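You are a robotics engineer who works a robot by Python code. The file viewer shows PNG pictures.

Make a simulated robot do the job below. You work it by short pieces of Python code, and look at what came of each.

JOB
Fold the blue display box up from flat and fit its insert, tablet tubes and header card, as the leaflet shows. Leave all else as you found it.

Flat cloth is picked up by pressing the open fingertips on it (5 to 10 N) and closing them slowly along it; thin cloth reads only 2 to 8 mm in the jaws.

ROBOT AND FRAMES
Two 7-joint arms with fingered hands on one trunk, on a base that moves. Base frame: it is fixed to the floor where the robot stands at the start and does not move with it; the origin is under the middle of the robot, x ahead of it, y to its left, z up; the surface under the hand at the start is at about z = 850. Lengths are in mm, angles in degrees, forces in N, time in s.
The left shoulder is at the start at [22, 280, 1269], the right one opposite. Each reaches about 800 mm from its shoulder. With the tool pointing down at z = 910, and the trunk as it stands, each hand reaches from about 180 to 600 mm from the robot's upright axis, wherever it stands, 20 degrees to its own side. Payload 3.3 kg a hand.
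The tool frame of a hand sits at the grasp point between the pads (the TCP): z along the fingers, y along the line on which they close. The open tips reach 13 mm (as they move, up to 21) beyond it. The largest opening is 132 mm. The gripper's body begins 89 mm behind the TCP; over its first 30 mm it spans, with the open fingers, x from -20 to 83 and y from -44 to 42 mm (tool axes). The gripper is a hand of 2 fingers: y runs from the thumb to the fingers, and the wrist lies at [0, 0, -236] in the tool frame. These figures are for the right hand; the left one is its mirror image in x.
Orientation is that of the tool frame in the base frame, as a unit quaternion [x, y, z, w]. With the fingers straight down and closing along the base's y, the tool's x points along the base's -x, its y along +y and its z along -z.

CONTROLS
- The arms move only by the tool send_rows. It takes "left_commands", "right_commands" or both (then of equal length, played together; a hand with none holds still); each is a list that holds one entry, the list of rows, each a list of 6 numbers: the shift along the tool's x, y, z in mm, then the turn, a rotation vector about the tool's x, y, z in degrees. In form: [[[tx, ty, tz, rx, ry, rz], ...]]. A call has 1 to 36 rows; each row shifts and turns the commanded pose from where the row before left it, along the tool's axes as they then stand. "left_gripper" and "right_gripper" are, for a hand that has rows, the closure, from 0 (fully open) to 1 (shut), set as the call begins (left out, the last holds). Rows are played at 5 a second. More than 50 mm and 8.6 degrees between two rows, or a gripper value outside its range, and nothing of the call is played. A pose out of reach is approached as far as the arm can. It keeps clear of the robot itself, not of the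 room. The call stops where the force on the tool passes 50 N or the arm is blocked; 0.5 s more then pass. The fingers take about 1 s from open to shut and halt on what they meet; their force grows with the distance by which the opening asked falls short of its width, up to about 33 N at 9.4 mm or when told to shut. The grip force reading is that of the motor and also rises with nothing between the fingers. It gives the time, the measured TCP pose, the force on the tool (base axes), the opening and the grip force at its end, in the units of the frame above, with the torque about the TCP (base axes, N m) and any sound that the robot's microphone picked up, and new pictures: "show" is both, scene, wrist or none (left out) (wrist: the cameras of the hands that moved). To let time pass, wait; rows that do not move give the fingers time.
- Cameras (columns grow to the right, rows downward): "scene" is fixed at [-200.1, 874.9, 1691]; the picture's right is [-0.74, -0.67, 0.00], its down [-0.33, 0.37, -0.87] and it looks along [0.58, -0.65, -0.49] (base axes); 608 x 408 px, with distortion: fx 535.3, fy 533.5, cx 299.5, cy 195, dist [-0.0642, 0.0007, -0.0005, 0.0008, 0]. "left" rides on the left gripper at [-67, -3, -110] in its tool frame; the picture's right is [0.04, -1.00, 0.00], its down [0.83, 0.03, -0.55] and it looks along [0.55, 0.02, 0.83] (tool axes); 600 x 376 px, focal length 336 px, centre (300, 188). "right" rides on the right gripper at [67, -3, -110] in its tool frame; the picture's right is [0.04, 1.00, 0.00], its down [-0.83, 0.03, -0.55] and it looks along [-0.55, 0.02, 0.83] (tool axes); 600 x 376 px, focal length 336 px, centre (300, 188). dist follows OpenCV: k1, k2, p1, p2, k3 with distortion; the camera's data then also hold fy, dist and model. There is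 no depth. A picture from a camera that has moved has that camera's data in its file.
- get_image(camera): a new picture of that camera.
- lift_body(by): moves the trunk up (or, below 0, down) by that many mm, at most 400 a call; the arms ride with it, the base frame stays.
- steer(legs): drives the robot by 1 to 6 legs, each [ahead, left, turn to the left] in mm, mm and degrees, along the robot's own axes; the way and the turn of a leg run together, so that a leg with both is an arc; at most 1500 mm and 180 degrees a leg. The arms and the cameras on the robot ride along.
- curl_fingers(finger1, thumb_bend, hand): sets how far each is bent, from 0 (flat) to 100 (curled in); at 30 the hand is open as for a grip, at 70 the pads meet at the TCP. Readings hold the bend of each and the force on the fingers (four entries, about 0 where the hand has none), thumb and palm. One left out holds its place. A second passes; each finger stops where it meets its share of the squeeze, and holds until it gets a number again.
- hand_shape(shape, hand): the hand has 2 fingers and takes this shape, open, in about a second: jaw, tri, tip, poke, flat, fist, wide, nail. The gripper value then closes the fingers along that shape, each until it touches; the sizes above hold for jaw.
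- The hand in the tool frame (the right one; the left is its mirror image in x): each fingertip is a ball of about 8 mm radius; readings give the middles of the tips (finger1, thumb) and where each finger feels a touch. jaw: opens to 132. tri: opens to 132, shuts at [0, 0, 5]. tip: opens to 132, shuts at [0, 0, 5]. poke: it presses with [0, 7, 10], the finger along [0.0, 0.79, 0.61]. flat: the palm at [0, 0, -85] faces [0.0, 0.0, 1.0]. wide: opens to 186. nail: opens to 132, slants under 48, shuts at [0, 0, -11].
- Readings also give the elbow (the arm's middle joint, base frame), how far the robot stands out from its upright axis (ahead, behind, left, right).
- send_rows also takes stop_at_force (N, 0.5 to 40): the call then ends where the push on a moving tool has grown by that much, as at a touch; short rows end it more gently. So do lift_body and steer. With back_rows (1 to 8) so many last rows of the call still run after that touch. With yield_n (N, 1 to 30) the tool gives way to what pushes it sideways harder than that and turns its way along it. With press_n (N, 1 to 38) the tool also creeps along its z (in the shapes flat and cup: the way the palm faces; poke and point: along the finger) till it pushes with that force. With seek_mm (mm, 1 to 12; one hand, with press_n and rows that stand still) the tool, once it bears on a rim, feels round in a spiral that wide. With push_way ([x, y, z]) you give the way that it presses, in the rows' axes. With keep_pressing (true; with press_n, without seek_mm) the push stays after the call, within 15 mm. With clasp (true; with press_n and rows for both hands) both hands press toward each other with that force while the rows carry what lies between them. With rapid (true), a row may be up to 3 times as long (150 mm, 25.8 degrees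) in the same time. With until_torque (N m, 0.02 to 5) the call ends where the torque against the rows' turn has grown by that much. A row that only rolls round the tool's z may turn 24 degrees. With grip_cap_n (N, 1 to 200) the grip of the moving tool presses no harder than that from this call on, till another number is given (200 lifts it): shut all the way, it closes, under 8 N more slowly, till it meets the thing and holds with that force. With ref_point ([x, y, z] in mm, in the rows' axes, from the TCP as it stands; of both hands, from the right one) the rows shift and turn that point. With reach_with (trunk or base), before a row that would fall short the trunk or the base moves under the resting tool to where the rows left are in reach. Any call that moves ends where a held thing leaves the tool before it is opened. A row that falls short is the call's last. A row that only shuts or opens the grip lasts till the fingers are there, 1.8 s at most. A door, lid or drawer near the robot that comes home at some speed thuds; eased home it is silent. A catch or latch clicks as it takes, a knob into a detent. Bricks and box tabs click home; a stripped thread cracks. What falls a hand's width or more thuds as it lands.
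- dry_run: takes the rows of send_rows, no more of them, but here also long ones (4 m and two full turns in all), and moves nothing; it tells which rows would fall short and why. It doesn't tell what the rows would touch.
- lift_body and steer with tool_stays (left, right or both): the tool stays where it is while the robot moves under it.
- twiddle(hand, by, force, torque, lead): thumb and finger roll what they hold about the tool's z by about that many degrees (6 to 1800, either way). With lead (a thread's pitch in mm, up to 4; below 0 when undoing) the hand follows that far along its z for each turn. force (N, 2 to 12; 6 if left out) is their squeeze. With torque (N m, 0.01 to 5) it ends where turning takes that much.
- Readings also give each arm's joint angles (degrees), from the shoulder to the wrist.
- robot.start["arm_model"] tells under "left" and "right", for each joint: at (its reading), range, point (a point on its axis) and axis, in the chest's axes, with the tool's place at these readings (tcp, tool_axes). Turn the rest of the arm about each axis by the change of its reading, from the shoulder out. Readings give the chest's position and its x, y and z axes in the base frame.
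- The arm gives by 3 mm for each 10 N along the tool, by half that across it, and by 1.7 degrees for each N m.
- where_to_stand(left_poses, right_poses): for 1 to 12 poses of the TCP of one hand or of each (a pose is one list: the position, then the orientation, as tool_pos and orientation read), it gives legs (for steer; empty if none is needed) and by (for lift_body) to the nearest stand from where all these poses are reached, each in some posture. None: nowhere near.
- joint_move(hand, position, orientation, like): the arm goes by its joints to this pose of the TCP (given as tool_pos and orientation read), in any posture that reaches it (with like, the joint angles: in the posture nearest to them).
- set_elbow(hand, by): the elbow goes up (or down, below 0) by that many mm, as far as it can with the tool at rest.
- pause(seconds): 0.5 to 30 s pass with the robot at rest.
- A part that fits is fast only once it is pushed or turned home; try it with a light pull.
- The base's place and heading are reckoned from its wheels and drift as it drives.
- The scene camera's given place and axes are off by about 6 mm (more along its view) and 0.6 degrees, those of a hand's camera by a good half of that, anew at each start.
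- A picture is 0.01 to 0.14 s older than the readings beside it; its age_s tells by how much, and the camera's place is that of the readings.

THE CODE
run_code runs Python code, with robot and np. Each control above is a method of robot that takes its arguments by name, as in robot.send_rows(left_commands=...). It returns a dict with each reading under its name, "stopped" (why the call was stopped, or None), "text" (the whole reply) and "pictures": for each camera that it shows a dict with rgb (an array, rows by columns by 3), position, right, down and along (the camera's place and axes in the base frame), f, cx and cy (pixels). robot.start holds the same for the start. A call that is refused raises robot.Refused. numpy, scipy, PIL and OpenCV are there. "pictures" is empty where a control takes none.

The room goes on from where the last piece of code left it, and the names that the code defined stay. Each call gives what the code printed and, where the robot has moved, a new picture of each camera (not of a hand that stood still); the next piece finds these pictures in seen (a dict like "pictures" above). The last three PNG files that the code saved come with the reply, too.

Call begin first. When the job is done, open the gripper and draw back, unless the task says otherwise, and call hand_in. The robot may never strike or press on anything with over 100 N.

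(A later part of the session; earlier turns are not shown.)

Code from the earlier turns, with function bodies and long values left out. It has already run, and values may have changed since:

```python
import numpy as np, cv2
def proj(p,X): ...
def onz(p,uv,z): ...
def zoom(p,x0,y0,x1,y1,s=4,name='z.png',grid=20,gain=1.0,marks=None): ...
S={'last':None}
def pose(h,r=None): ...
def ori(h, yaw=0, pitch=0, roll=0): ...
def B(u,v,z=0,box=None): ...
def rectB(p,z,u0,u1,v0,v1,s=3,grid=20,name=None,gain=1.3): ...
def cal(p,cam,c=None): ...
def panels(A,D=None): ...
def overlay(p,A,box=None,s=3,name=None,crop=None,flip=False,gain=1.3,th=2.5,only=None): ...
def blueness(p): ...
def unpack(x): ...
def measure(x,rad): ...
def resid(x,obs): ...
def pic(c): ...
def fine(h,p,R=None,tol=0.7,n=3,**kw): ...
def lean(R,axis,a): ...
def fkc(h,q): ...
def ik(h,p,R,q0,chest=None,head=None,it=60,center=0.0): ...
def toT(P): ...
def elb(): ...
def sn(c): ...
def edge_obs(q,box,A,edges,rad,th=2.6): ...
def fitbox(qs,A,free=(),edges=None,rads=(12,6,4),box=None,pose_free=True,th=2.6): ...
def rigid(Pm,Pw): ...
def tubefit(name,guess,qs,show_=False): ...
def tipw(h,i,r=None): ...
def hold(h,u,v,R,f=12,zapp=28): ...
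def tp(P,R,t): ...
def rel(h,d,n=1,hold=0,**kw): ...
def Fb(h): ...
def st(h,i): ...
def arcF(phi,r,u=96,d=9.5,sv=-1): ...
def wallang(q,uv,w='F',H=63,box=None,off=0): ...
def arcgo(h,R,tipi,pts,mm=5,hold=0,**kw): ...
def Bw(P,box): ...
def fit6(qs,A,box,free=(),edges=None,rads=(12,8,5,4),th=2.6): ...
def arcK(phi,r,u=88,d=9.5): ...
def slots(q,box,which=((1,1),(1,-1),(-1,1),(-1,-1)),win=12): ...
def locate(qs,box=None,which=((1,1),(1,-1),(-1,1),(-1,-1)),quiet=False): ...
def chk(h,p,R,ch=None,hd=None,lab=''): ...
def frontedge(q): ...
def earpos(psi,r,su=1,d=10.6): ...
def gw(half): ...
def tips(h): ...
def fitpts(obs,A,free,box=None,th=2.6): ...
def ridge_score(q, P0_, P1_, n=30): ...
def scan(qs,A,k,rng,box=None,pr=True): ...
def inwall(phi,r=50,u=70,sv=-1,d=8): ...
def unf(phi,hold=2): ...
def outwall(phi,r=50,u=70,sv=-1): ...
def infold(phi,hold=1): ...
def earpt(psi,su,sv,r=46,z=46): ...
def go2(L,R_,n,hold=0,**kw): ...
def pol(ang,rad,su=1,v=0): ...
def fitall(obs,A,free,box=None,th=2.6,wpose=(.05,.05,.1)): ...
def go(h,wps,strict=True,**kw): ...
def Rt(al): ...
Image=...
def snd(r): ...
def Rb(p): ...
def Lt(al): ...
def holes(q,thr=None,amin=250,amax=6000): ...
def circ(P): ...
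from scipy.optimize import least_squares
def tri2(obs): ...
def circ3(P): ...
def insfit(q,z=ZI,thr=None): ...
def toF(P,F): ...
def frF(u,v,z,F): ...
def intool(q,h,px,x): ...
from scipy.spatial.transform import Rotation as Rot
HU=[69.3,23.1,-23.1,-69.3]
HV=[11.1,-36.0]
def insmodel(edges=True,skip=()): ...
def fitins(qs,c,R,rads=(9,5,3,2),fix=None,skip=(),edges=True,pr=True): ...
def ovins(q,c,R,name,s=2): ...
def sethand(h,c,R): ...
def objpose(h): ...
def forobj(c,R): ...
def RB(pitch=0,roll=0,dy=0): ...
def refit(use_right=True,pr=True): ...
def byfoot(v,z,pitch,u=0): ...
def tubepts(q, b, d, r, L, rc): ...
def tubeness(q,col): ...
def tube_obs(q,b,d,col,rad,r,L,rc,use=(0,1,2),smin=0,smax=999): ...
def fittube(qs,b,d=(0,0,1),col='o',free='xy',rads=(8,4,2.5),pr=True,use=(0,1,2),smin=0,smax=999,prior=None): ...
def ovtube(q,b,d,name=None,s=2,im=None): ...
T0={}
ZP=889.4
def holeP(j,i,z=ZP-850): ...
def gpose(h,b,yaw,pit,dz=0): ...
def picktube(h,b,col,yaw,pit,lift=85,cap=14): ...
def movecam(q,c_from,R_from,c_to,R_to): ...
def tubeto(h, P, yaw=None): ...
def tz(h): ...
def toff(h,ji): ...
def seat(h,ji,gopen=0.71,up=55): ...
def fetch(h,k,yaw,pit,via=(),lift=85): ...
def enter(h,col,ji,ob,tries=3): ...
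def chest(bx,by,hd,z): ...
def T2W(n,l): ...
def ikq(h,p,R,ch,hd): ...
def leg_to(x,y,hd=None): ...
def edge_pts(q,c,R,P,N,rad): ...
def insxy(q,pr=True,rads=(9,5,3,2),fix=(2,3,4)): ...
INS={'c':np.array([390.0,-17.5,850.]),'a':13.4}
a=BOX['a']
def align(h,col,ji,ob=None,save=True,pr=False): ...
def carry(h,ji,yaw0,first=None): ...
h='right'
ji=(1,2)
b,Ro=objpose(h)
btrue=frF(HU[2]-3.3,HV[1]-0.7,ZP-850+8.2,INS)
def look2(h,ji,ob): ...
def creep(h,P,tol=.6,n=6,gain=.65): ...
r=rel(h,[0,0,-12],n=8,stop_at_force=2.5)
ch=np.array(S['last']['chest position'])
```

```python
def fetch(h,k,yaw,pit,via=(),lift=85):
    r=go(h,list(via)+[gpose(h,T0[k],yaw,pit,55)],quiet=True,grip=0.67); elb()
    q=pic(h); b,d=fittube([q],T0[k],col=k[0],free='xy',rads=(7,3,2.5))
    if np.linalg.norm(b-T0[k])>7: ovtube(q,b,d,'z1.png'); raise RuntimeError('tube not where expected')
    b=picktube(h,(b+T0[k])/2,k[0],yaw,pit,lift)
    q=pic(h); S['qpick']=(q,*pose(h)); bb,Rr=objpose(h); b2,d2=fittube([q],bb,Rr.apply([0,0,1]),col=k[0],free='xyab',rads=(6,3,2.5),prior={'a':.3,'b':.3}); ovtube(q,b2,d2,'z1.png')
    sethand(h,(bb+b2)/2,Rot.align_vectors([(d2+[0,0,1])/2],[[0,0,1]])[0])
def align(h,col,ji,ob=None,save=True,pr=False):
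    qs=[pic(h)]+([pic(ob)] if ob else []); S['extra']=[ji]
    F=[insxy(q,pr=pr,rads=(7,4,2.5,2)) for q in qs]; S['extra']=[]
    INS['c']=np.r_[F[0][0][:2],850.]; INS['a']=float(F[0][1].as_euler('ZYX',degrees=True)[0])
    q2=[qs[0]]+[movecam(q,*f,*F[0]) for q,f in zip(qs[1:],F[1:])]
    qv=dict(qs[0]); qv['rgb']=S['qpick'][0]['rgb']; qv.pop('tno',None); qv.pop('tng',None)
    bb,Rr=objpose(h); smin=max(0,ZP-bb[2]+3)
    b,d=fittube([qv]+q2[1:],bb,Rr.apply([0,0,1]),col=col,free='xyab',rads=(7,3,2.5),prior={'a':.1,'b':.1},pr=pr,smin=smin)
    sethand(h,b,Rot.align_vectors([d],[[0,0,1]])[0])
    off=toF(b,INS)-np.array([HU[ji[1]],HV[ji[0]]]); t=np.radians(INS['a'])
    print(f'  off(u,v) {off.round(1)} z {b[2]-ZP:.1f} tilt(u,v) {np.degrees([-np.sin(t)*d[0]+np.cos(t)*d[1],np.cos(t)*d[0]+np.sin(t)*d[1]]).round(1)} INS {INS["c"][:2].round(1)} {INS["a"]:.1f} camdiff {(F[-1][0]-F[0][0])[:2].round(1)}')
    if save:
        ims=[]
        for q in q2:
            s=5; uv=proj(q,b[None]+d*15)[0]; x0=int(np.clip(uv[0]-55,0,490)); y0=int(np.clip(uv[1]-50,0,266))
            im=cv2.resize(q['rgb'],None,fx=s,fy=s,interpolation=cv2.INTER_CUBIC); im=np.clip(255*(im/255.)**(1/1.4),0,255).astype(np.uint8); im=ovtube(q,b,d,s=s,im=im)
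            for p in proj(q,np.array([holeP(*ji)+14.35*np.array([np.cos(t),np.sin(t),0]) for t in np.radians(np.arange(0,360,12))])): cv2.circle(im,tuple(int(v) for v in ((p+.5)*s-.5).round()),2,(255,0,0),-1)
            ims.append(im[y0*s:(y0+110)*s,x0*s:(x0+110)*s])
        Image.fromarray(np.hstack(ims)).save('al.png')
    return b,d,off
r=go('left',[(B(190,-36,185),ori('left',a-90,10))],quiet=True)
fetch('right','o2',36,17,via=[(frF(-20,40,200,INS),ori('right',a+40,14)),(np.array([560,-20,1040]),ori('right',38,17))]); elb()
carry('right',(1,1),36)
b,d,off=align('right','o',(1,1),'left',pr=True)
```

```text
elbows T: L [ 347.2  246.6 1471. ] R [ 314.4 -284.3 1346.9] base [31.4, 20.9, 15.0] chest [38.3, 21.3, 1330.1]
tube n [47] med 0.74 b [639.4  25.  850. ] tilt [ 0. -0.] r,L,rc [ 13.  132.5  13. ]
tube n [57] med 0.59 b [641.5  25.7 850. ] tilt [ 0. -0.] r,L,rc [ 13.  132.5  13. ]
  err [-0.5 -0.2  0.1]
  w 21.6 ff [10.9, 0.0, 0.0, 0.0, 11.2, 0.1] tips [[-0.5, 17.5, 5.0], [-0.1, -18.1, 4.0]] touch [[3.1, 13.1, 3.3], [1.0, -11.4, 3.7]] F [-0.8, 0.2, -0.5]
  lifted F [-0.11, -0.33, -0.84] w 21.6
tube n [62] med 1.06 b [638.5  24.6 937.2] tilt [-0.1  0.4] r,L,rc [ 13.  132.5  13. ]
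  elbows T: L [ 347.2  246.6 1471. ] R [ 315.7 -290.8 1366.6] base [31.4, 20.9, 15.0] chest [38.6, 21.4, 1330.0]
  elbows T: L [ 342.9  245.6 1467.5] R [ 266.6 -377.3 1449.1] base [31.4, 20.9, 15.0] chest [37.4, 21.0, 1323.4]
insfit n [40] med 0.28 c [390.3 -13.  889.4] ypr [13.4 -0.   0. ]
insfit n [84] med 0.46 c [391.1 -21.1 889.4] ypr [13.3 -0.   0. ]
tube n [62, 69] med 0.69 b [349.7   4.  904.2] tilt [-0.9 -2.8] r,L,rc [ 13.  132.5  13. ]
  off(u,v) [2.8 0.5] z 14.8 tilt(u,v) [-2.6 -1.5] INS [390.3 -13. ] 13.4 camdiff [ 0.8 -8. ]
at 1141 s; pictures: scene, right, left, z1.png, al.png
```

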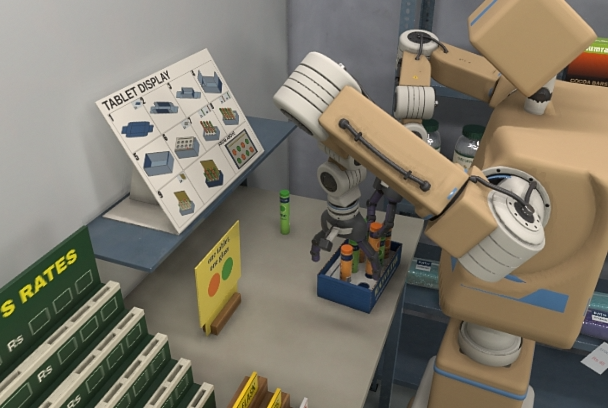

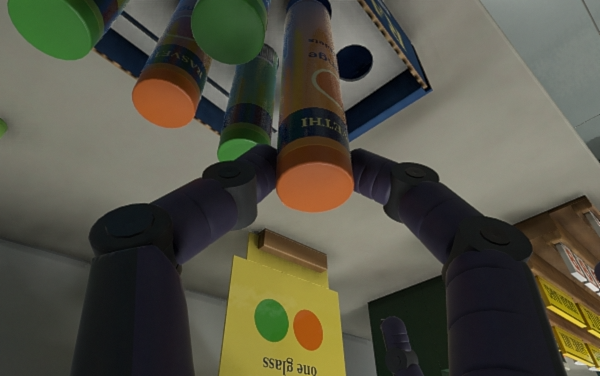

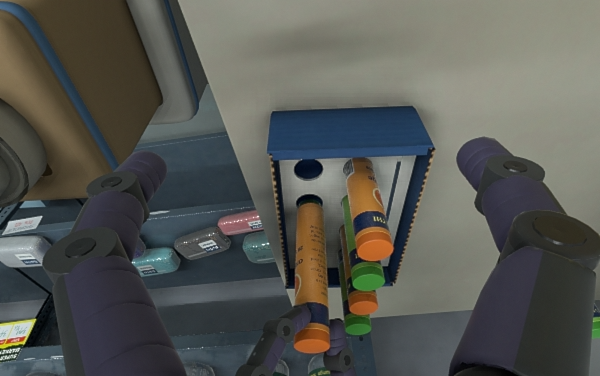

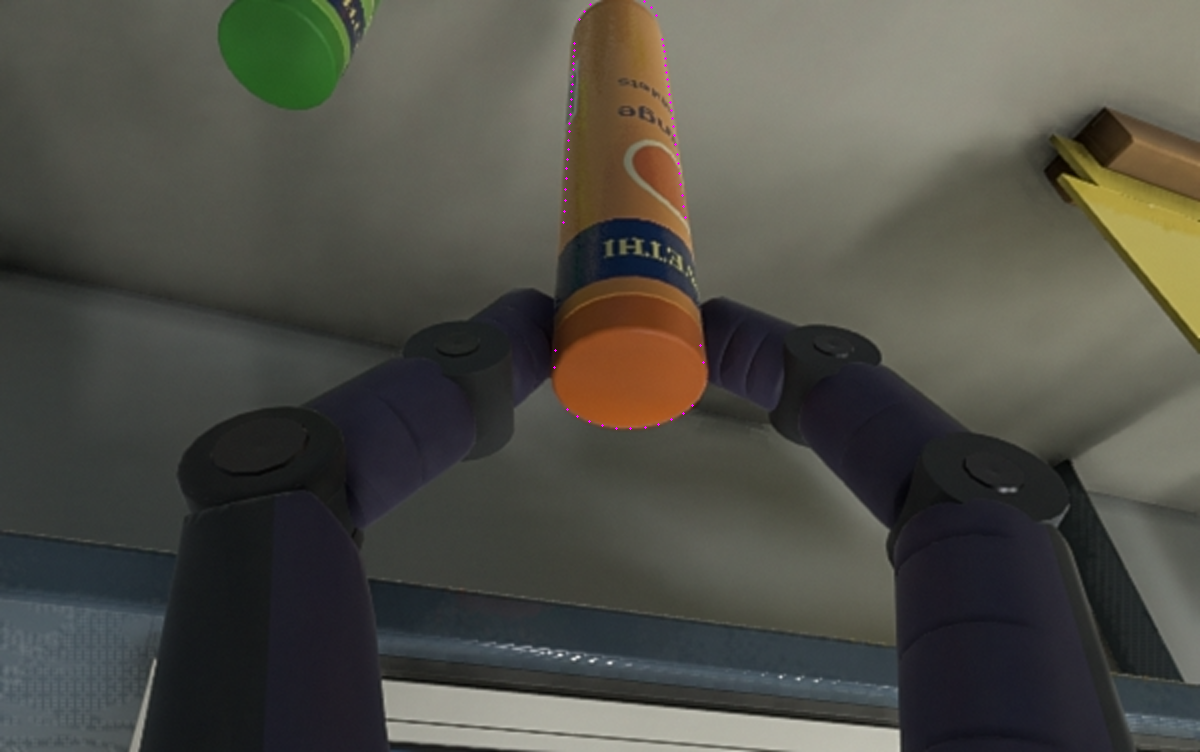

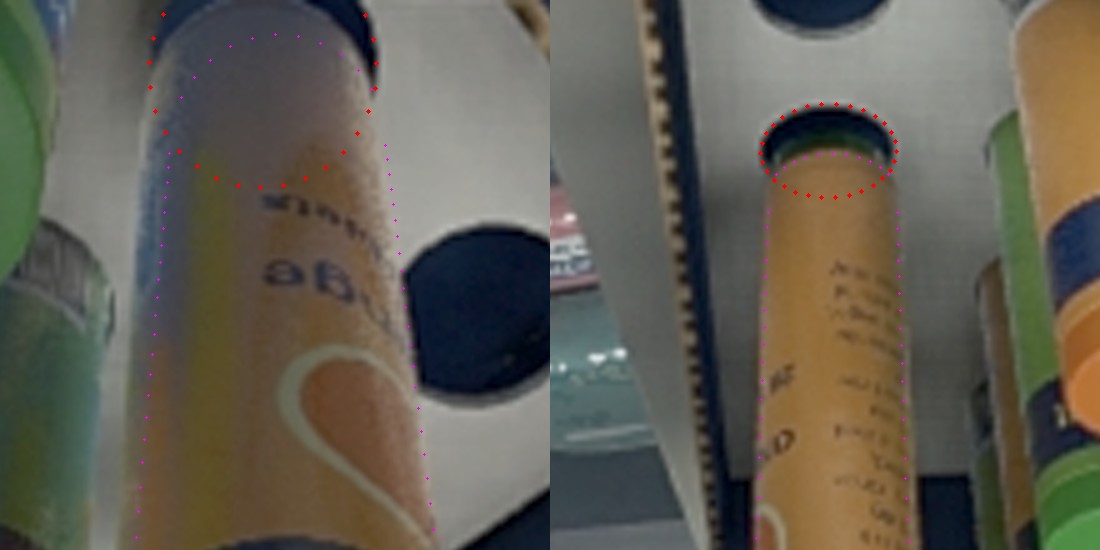

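```python
KS=0.987; ZP=892.7; HU=[68.4,22.8,-22.8,-68.4]; HV=[10.96,-35.55]
def insmodel(edges=True,skip=()):
    P=[];N=[]
    for j,v in enumerate(HV):
        for i,u in enumerate(HU):
            if (j,i) in skip: continue
            for t in np.arange(0,360,12):
                d=np.array([np.cos(np.radians(t)),np.sin(np.radians(t)),0]); P.append(np.array([v,u,0])+14.1*d); N.append(-d)
    for u in np.arange(-72,73,6):
        P.append([46.3,u,0]); N.append([1,0,0])
    if edges:
        for u in np.arange(-93,94,6):
            P.append([62.3,u,0]); N.append([1,0,0]); P.append([-62.3,u,0]); N.append([-1,0,0])
        for v in np.arange(-60,61,6):
            P.append([v,97,0]); N.append([0,1,0]); P.append([v,-97,0]); N.append([0,-1,0])
    return np.array(P,float),np.array(N,float)
def align(h,col,ji,ob=None,save=True,pr=False):
    qs=[pic(h)]+([pic(ob)] if ob else []); S['extra']=[ji]
    F=[insxy(q,pr=pr,rads=(8,4,2.5,2)) for q in qs]; S['extra']=[]
    INS['c']=np.r_[F[0][0][:2],850.]; INS['a']=float(F[0][1].as_euler('ZYX',degrees=True)[0])
    q2=[qs[0]]+[movecam(q,*f,*F[0]) for q,f in zip(qs[1:],F[1:])]
    qv=dict(qs[0]); qv['rgb']=S['qpick'][0]['rgb']; qv.pop('tno',None); qv.pop('tng',None)
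    bb,Rr=objpose(h); smin=max(0,ZP-bb[2]+3); b,d=bb,Rr.apply([0,0,1])
    for it in range(2): b,d=fittube([qv]+q2[1:],b,d,col=col,free='xyab',rads=(7,3,2.5),prior={'a':.2,'b':.2},pr=pr and it,smin=smin,use=(0,))
    sethand(h,b,Rot.align_vectors([d],[[0,0,1]])[0])
    off=toF(b,INS)-np.array([HU[ji[1]],HV[ji[0]]]); t=np.radians(INS['a'])
    print(f'  off(u,v) {off.round(1)} z {b[2]-ZP:.1f} tilt(u,v) {np.degrees([-np.sin(t)*d[0]+np.cos(t)*d[1],np.cos(t)*d[0]+np.sin(t)*d[1]]).round(1)} INS {INS["c"][:2].round(1)} {INS["a"]:.1f} camdiff {(F[-1][0]-F[0][0])[:2].round(1)}')
    if save:
        ims=[]
        for q in q2:
            s=5; uv=proj(q,b[None]+d*15)[0]; x0=int(np.clip(uv[0]-55,0,490)); y0=int(np.clip(uv[1]-50,0,266))
            im=cv2.resize(q['rgb'],None,fx=s,fy=s,interpolation=cv2.INTER_CUBIC); im=np.clip(255*(im/255.)**(1/1.4),0,255).astype(np.uint8); im=ovtube(q,b,d,s=s,im=im)
            for p in proj(q,np.array([holeP(*ji,z=ZP-850)+14.1*np.array([np.cos(t),np.sin(t),0]) for t in np.radians(np.arange(0,360,12))])): cv2.circle(im,tuple(int(v) for v in ((p+.5)*s-.5).round()),2,(255,0,0),-1)
            ims.append(im[y0*s:(y0+110)*s,x0*s:(x0+110)*s])
        Image.fromarray(np.hstack(ims)).save('al.png')
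    return b,d,off
b,d,off=align('right','o',(1,1),'left',pr=True)
```

```text
insfit n [34] med 0.28 c [389.  -14.3 892.7] ypr [13.3 -0.   0. ]
insfit n [73] med 0.54 c [389.5 -17.2 892.7] ypr [13.1 -0.   0. ]
tube n [48, 48] med 0.85 b [348.9   1.2 904.2] tilt [-0.4 -1.8] r,L,rc [ 13.  132.5  13. ]
  off(u,v) [1.5 0.1] z 11.5 tilt(u,v) [-1.7 -0.8] INS [389.  -14.3] 13.3 camdiff [ 0.5 -2.8]
at 1141 s; pictures: al.png
```

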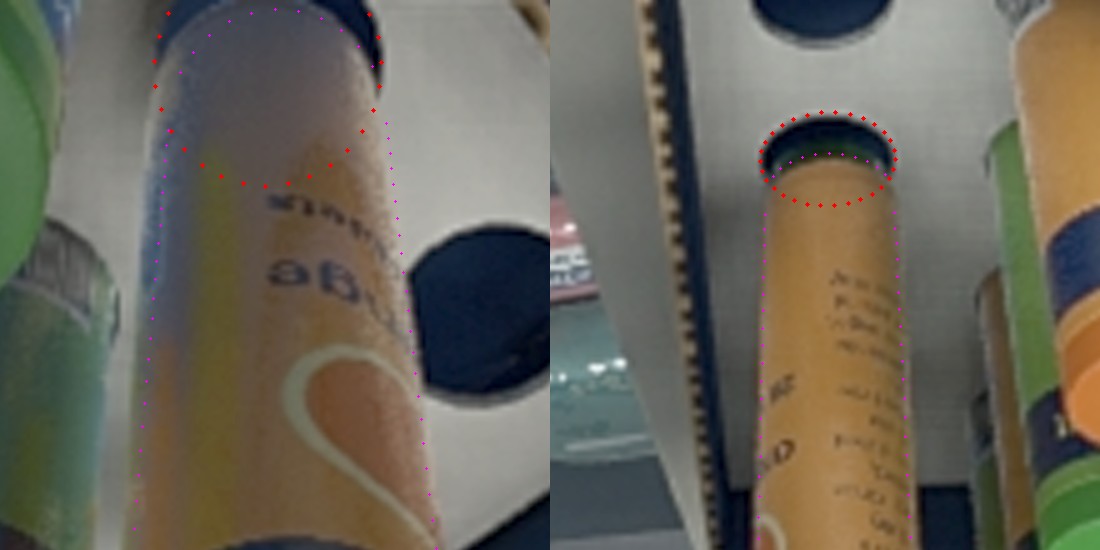

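```python
h='right'; ji=(1,1)
b,Ro=objpose(h); sethand(h,frF(HU[1]-1.1,HV[1]+0.1,b[2]-850,INS),Rot.from_rotvec(Ro.as_rotvec()*.3))
r=go(h,[tubeto(h,holeP(*ji,z=ZP-850+7))],quiet=True,mm=3)
print(creep(h,holeP(*ji,z=ZP-850+4))); look2(h,ji,'left')
r=rel(h,[0,0,-12],n=8,stop_at_force=2.5); print(bool(r['stopped']),toff(h,ji),tz(h),Fb(h))
```

```text
[-0.7 -1.9 -0.7]
False [-1.7 -0.3] -7.5958730946377955 [ 0.5 -0.2 -0.8]
at 1148 s; pictures: scene, right, al.png
```

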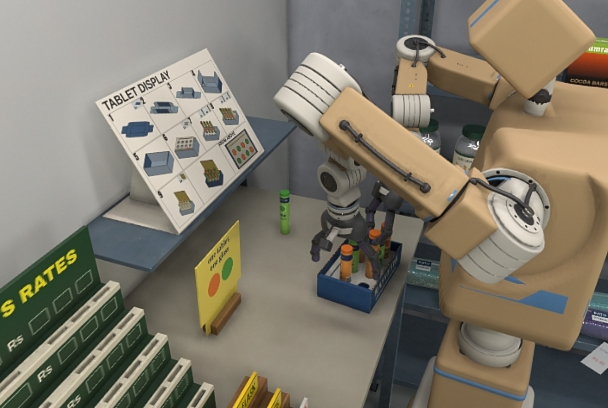

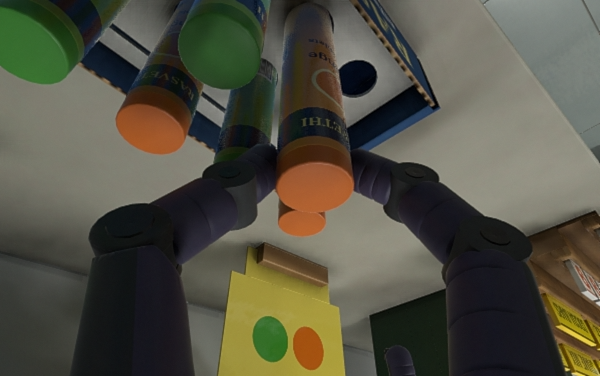

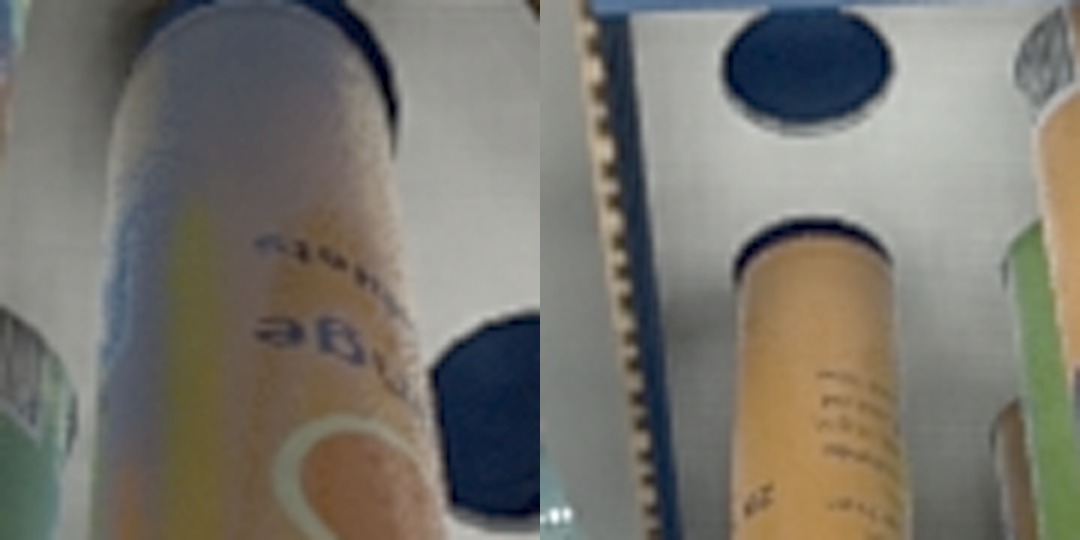

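```python
seat('right',(1,1))
r=go('left',[(B(205,-36,185),ori('left',a-90,10))],quiet=True)
fetch('right','g2',26,17,via=[(frF(0,50,200,INS),ori('right',a+40,17)),(np.array([590,-70,1040]),ori('right',28,17))]); elb()
carry('right',(1,0),26)
b,d,off=align('right','g',(1,0),'left',pr=True)
```

```text
seat: stop True off [0.1 0.9] z 2.9 F [-0.1  0.1  0.2]
  elbows T: L [ 344.6  262.2 1464.2] R [ 310.8 -322.7 1343.4] base [31.4, 20.9, 15.0] chest [38.4, 22.0, 1321.3]
tube n [46] med 0.4 b [677.4 -49.2 850. ] tilt [ 0. -0.] r,L,rc [ 13.  132.5  13. ]
tube n [59] med 0.69 b [677.6 -48.5 850. ] tilt [ 0. -0.] r,L,rc [ 13.  132.5  13. ]
  err [-0.8  0.4  0.1]
  w 23.0 ff [11.9, 0.0, 0.1, 0.0, 11.8, 0.0] tips [[0.3, 19.2, 5.5], [0.0, -18.0, 3.7]] touch [[0.6, 13.9, 4.0], [1.1, -13.4, 3.5]] F [-0.9, -0.4, 0.4]
  lifted F [0.09, 0.04, -0.8] w 23.2
tube n [60] med 0.64 b [675.3 -50.3 936. ] tilt [-0.4  1.2] r,L,rc [ 13.  132.5  13. ]
  elbows T: L [ 347.9  261.3 1463.8] R [ 308.6 -328.5 1364.6] base [31.4, 20.9, 15.0] chest [39.0, 21.2, 1320.0]
  elbows T: L [ 346.2  262.5 1463.6] R [ 275.3 -337.4 1458.6] base [31.4, 20.9, 15.0] chest [37.2, 20.5, 1320.6]
insfit n [13] med 0.16 c [389.9 -13.2 892.7] ypr [13.2 -0.   0. ]
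insfit n [43] med 0.28 c [390.8 -16.9 892.7] ypr [13.4 -0.   0. ]
tube n [41, 48] med 0.63 b [338.4  46.7 904.8] tilt [-0.4 -0.5] r,L,rc [ 13.  132.5  13. ]
  off(u,v) [ 1.7 -0.9] z 12.1 tilt(u,v) [-0.4 -0.5] INS [389.9 -13.2] 13.2 camdiff [ 0.9 -3.7]
at 1180 s; pictures: scene, right, left, z1.png, al.png
```

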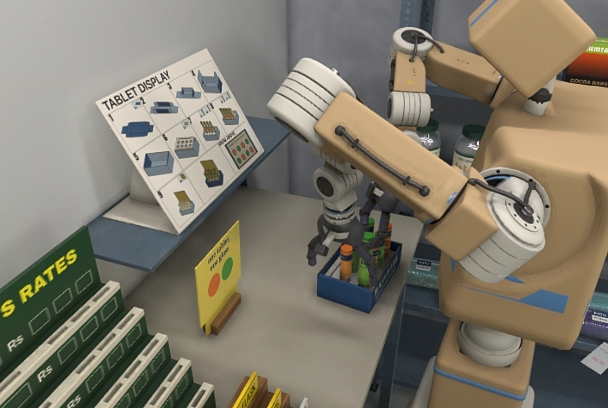

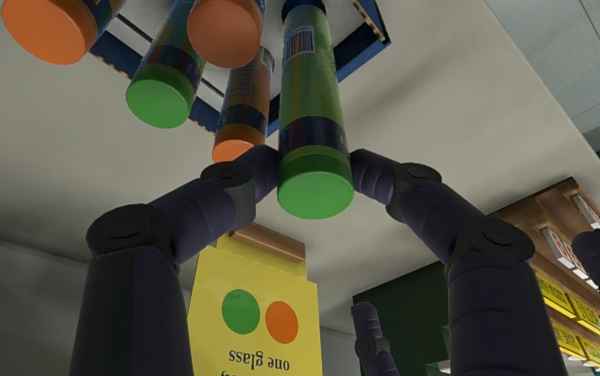

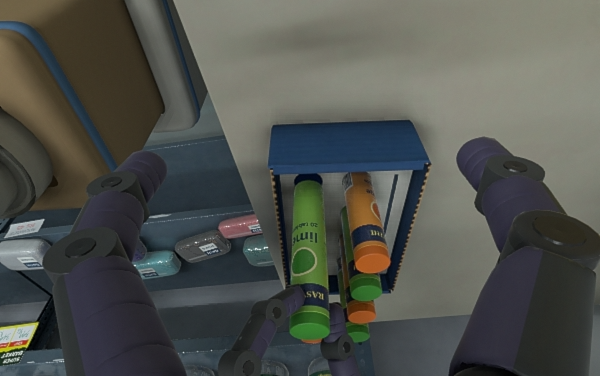

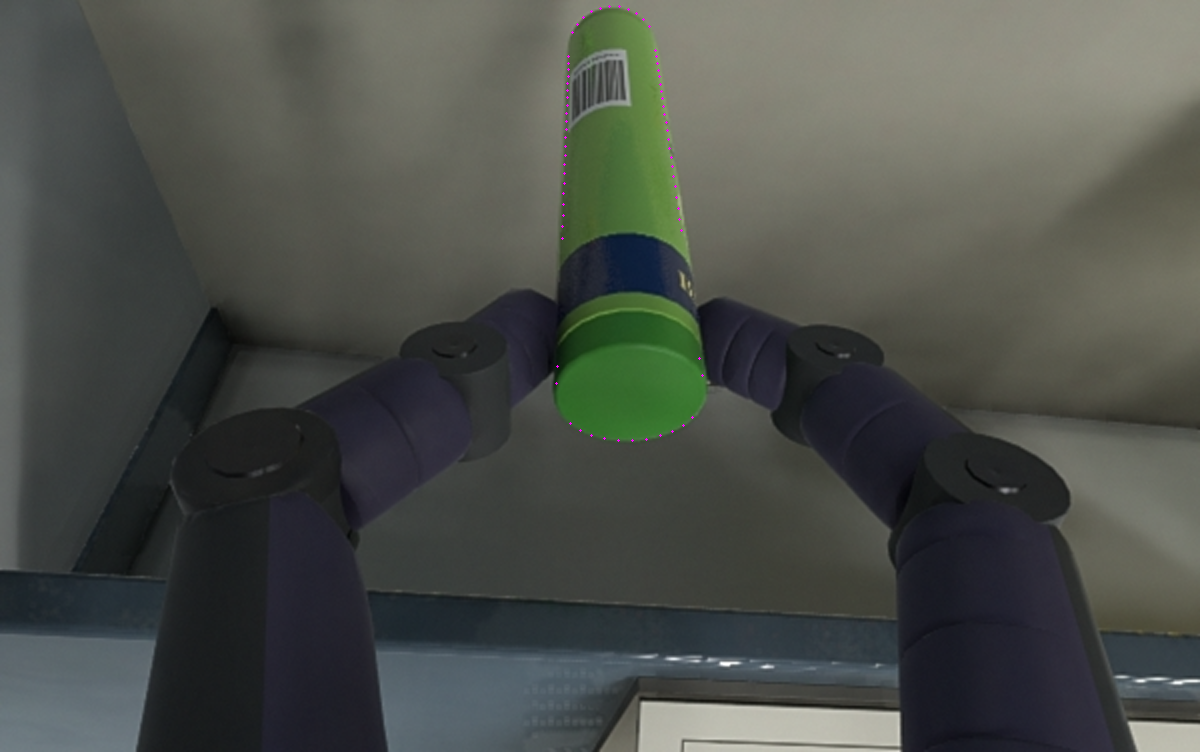

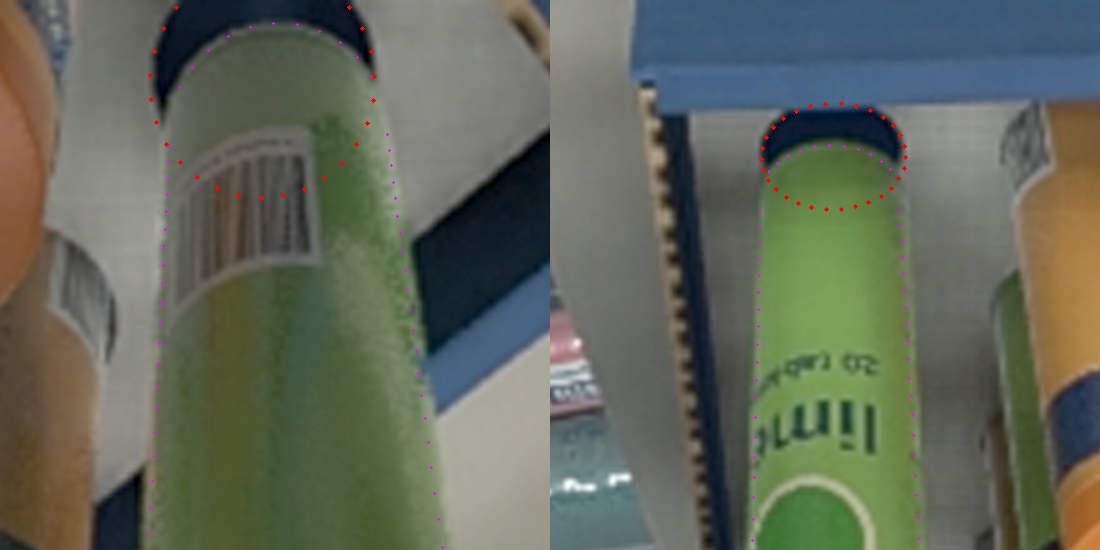

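```python
h='right'; ji=(1,0)
b,Ro=objpose(h); sethand(h,frF(HU[0]+1.6,HV[1]-0.3,b[2]-850,INS),Ro)
r=go(h,[tubeto(h,holeP(*ji,z=ZP-850+7))],quiet=True,mm=3)
print(creep(h,holeP(*ji,z=ZP-850+4))); look2(h,ji,'left')
r=rel(h,[0,0,-12],n=8,stop_at_force=2.5); print(bool(r['stopped']),toff(h,ji),tz(h),Fb(h))
```

```text
[-0.1 -0.2 -1. ]
False [0.5 0.9] -9.1551204896831 [-0.1 -0.2 -0.1]
at 1185 s; pictures: scene, right, al.png
```

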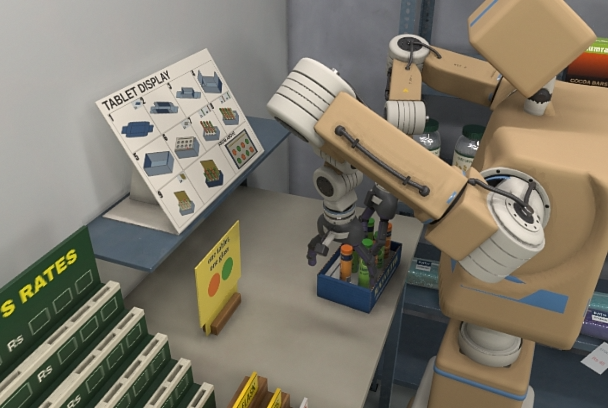

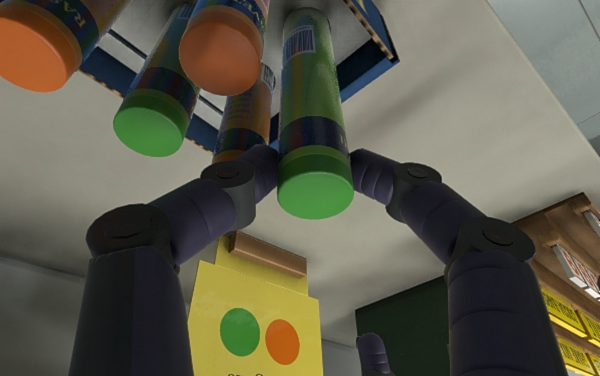

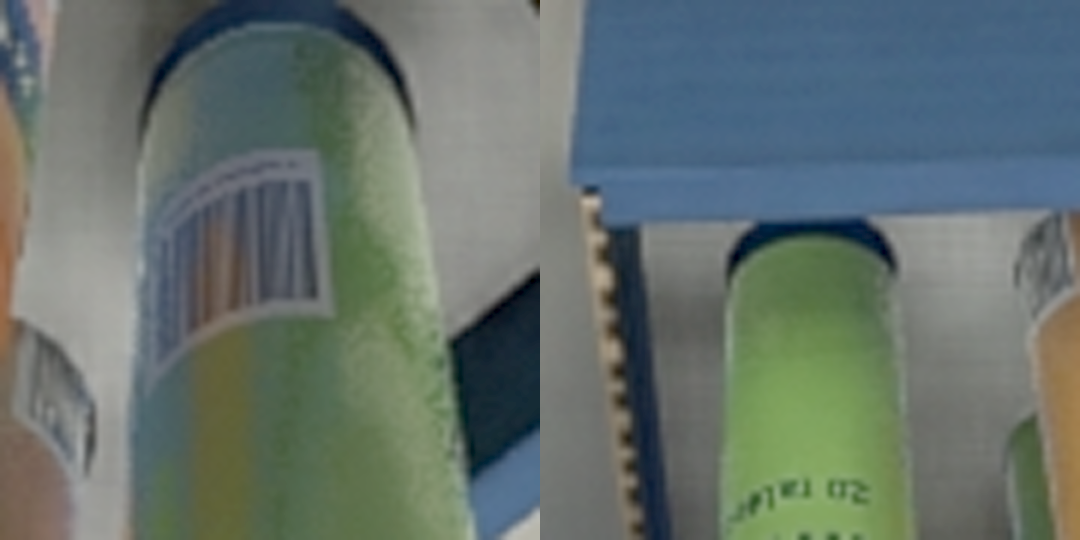

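```python
seat('right',(1,0))
r=go('right',[(frF(40,20,215,INS),ori('right',a+45,17))],quiet=True)
r=go('right',[(frF(-10,80,240,INS),ori('right',a+45,25))],quiet=True,grip=0.0); elb(); k1=pic('right')
r=go('left',[(np.array([330,220,1080]),ori('left',a-50,10)),(np.array([400,260,1110]),ori('left',10,22))],quiet=True,grip=0.0); elb(); k2=pic('left')
zoom(k1,0,0,600,376,s=2,name='z1.png',grid=50,gain=1.2); zoom(k2,0,0,600,376,s=2,name='z2.png',grid=50,gain=1.2)
```

```text
seat: stop True off [ 0.3 -0.8] z 2.2 F [-1.2  0.7  1.3]
  elbows T: L [ 346.2  262.5 1463.6] R [ 251.7 -439.6 1403.4] base [31.4, 20.9, 15.0] chest [36.9, 19.0, 1322.1]
  elbows T: L [ 323.2  286.9 1500.7] R [ 251.7 -439.6 1403.4] base [31.4, 20.9, 15.0] chest [37.1, 20.5, 1322.8]
at 1198 s; pictures: scene, right, left, z1.png, z2.png
```

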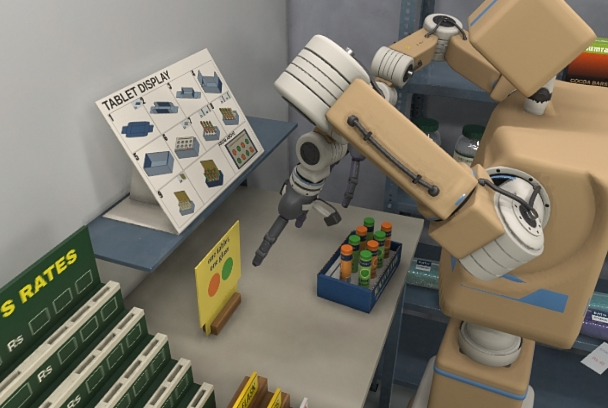

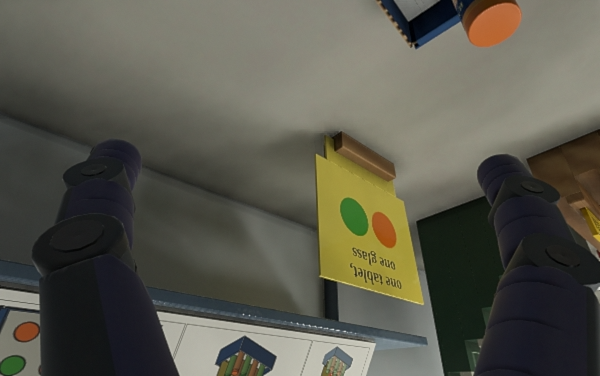

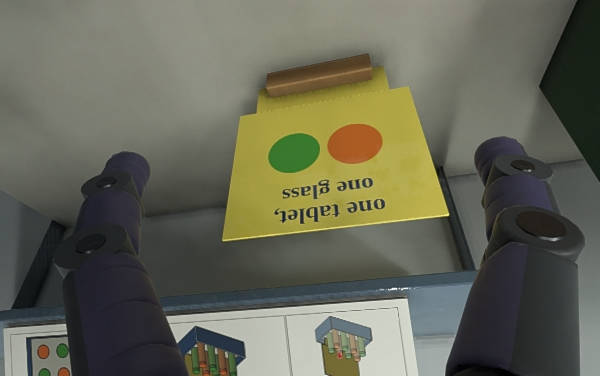

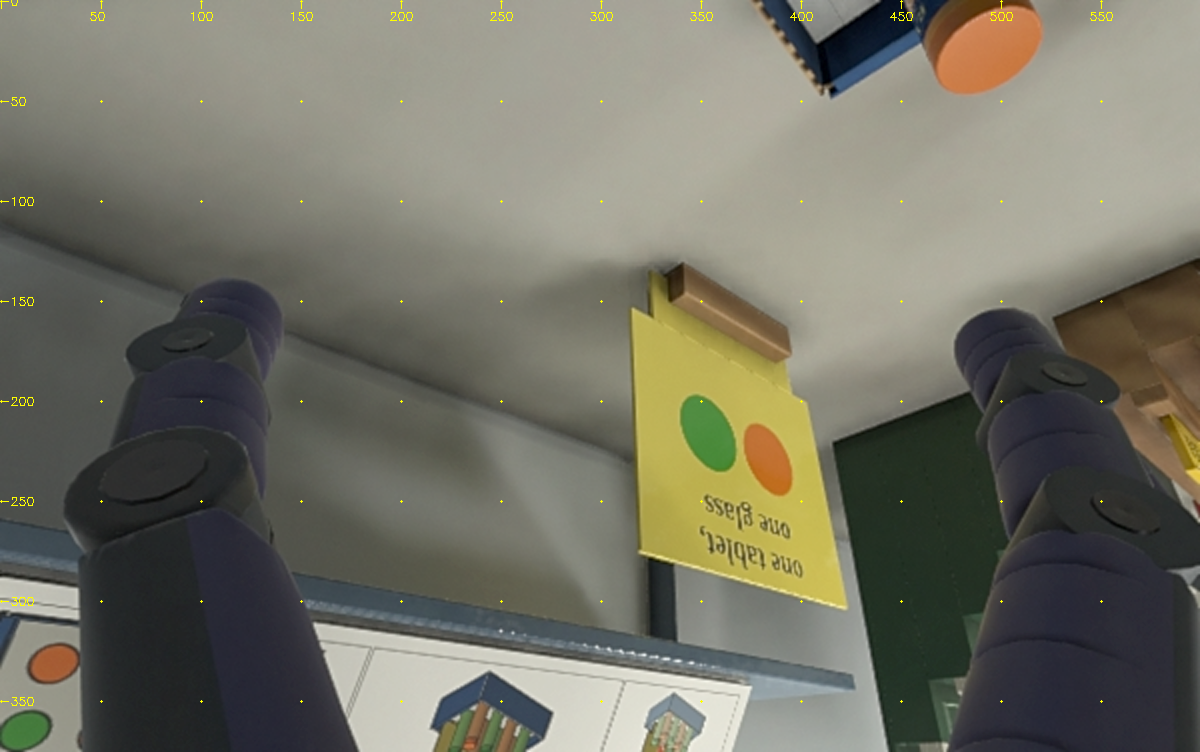

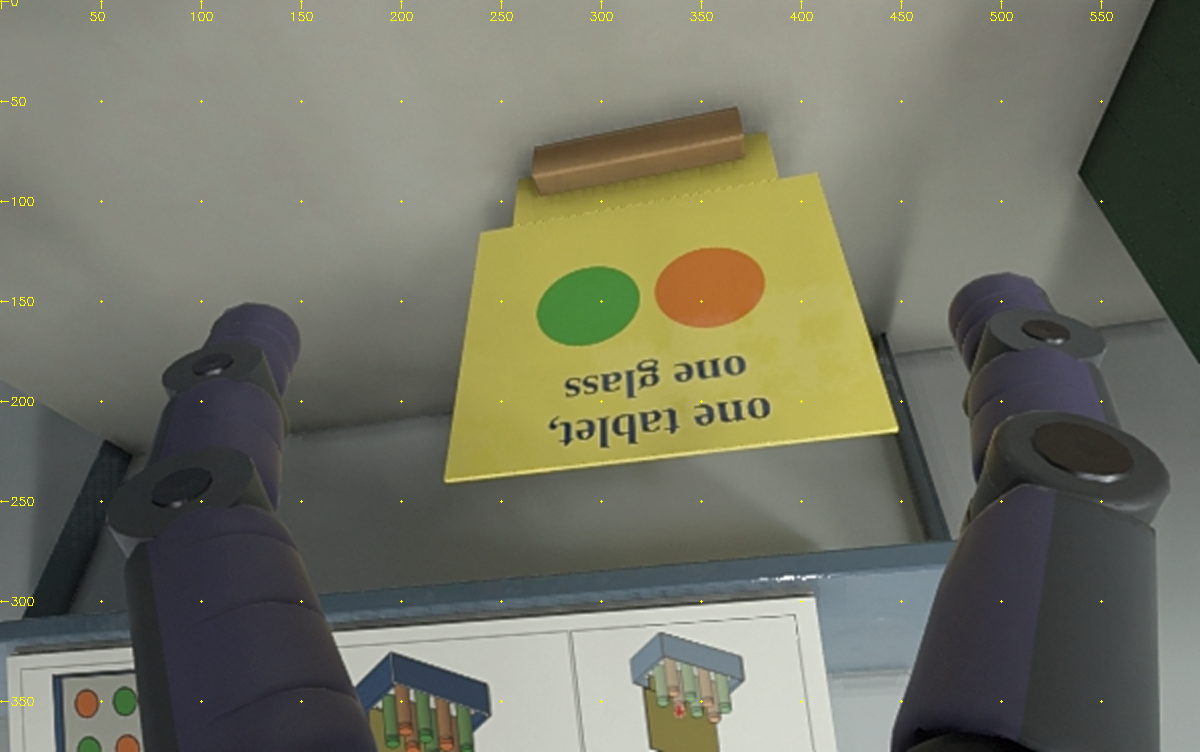

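```python
zoom(k1,300,120,440,310,s=5,name='z1.png',grid=10); zoom(k2,210,40,460,250,s=5,name='z2.png',grid=10)
def tri3(obs,z0=950):
    f=lambda X: np.concatenate([proj(q,X[None])[0]-np.array(p) for q,p in obs])
    s=least_squares(f,onz(obs[0][0],obs[0][1],z0)); return s.x,np.abs(s.fun).max()
CC={}
for n,p1,p2 in [('TR',(319.5,276),(222.2,240)),('TL',(423,303),(448.3,215)),('SR',(315,153.8),(239.7,116)),('SL',(403,201),(408.3,86)),('BR',(324.5,135),(258.5,89.5))]:
    X,e=tri3([(k1,p1),(k2,p2)]); CC[n]=X; print(n,X.round(1),toT(X).round(1),round(e,1))
print(np.linalg.norm(CC['TR']-CC['TL']),np.linalg.norm(CC['SR']-CC['SL']))
sc=pic('scene')
X,e=tri3([(k1,(426,338)),(sc,(150,271))],1100); print('shelf corner',X,toT(X),e)
X,e=tri3([(k1,(375,343)),(k2,(407,297.5))],1100); print('leaflet corner',X,toT(X),e)
```

```text
TR [ 574.1  212.2 1057.5] [ 611.8  -14.1 1057.5] 0.4
TL [ 509.4  391.4 1056. ] [ 617.7  176.4 1056. ] 1.0
SR [578.3 213.2 897.5] [616.2 -14.7 897.5] 0.7
SL [512.9 392.2 895.8] [621.2 175.9 895.8] 0.2
BR [573.  232.2 854. ] [618.3   5.  854. ] 0.6
190.56865759370106 190.6119286070611
shelf corner [ 527.9  477.9 1086.2] [ 666.7  250.  1086.2] 0.5208283306147337
leaflet corner [ 574.7  374.8 1102.8] [ 672.4  136.9 1102.8] 0.20487677913240532
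at 1198 s; pictures: z1.png, z2.png
```

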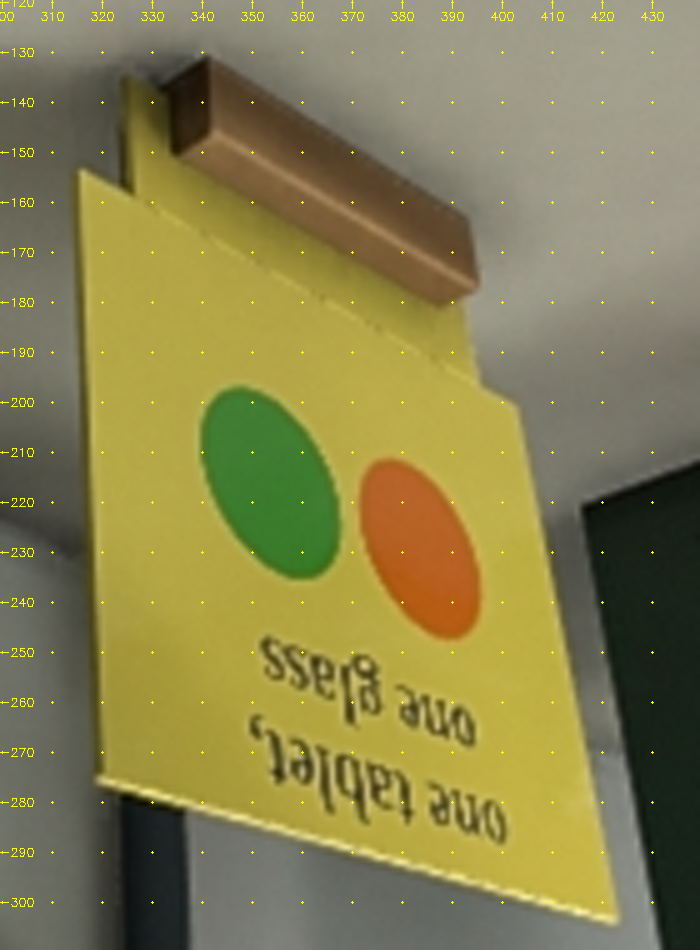

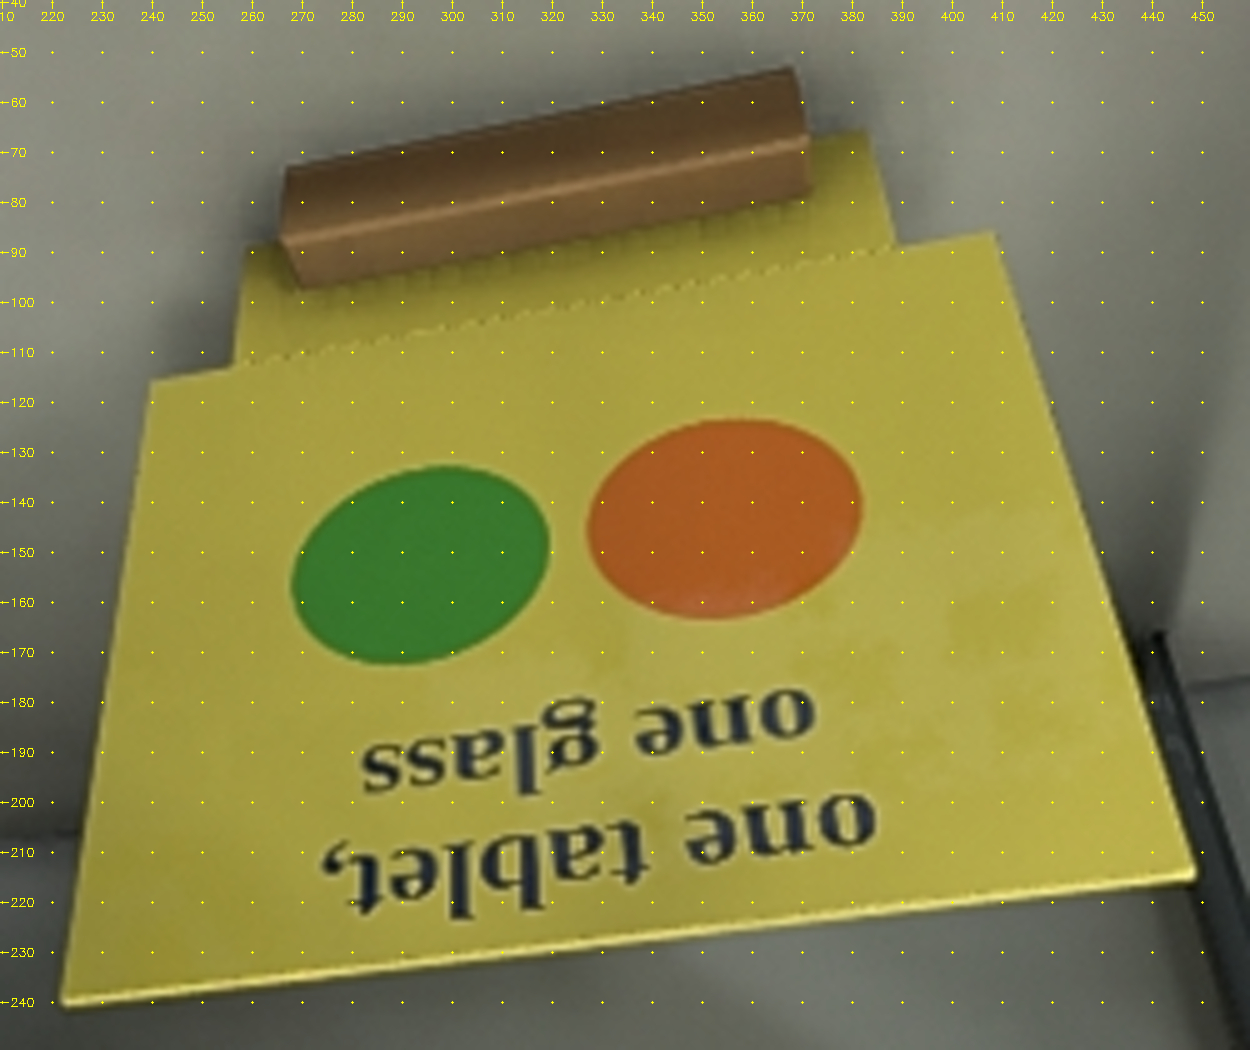

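```python
top=(CC['TR']+CC['TL'])/2; dd=CC['TL']-CC['TR']; ac=np.degrees(np.arctan2(-dd[0],dd[1])); print(top,ac)
q=S['qpick'][0]
for k in ('along','right','down','position'): q[k]=np.array(q[k])
def intool2(q,p,R,px,x):
    d=q['along']+q['right']*(px[0]-q['cx'])/q['f']+q['down']*(px[1]-q['cy'])/q['f']
    o=R.inv().apply(np.array(q['position'])-p); d=R.inv().apply(d); return o+d*(x-o[0])/d[0]
for px in [(128,226),(86,235),(497,236),(535,248),(228,173),(417,174)]: print(px,intool2(q,S['qpick'][1],S['qpick'][2],px,11).round(1))
for hd in (8,4,0,-4):
    ch=chest(31.4,20.9,hd,1322); s=f'hd {hd} '
    for pit in (5,12):
        for lab,p,yaw in [('card',top+[2,0,-60],ac-90),('card+',top+[2,0,30],ac-90),('slot',frF(0,48,145,INS),a-90),('slot+',frF(0,48,230,INS),a-90)]:
            e,m,el,q_=ikq('left',p,ori('left',yaw,pit),ch,hd); s+=f'{lab}[{e:.0f},{m:.0f},{q_[3]:.0f}] '
        s+='| '
    e,m,el,q_=ikq('right',frF(-150,70,170,INS),ori('right',a+90,8),ch,hd); s+=f'obs[{e:.0f},{m:.0f},{el[1]:.0f}]'
    print(s)
zoom(k1,380,310,460,376,s=10,name='z1.png',grid=10); zoom(sc,90,180,200,290,s=8,name='z2.png',grid=10)
```

```text
[ 541.7  301.8 1056.8] 19.831110362960107
(128, 226) [ 11.  -45.2 -44.8]
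(86, 235) [ 11.  -53.2 -48.4]
(497, 236) [ 11.   43.5 -44.3]
(535, 248) [ 11.   50.6 -48.2]
(228, 173) [ 11.  -26.2 -19.1]
(417, 174) [ 11.   32.2 -15.9]
hd 8 card[0,4,33] card+[0,1,38] slot[62,0,49] slot+[45,0,56] | card[0,17,39] card+[0,13,44] slot[0,3,59] slot+[0,4,65] | obs[0,23,-443]
hd 4 card[0,18,44] card+[0,12,48] slot[2,0,54] slot+[0,1,62] | card[0,25,51] card+[0,20,55] slot[0,10,67] slot+[0,11,72] | obs[0,24,-426]
hd 0 card[0,21,56] card+[0,17,60] slot[0,7,64] slot+[0,7,69] | card[0,25,62] card+[0,21,65] slot[0,16,75] slot+[0,16,79] | obs[0,24,-407]
hd -4 card[0,20,67] card+[0,16,69] slot[0,13,72] slot+[0,13,76] | card[0,24,71] card+[0,20,74] slot[0,21,82] slot+[0,22,86] | obs[0,24,-384]
at 1198 s; pictures: z1.png, z2.png
```

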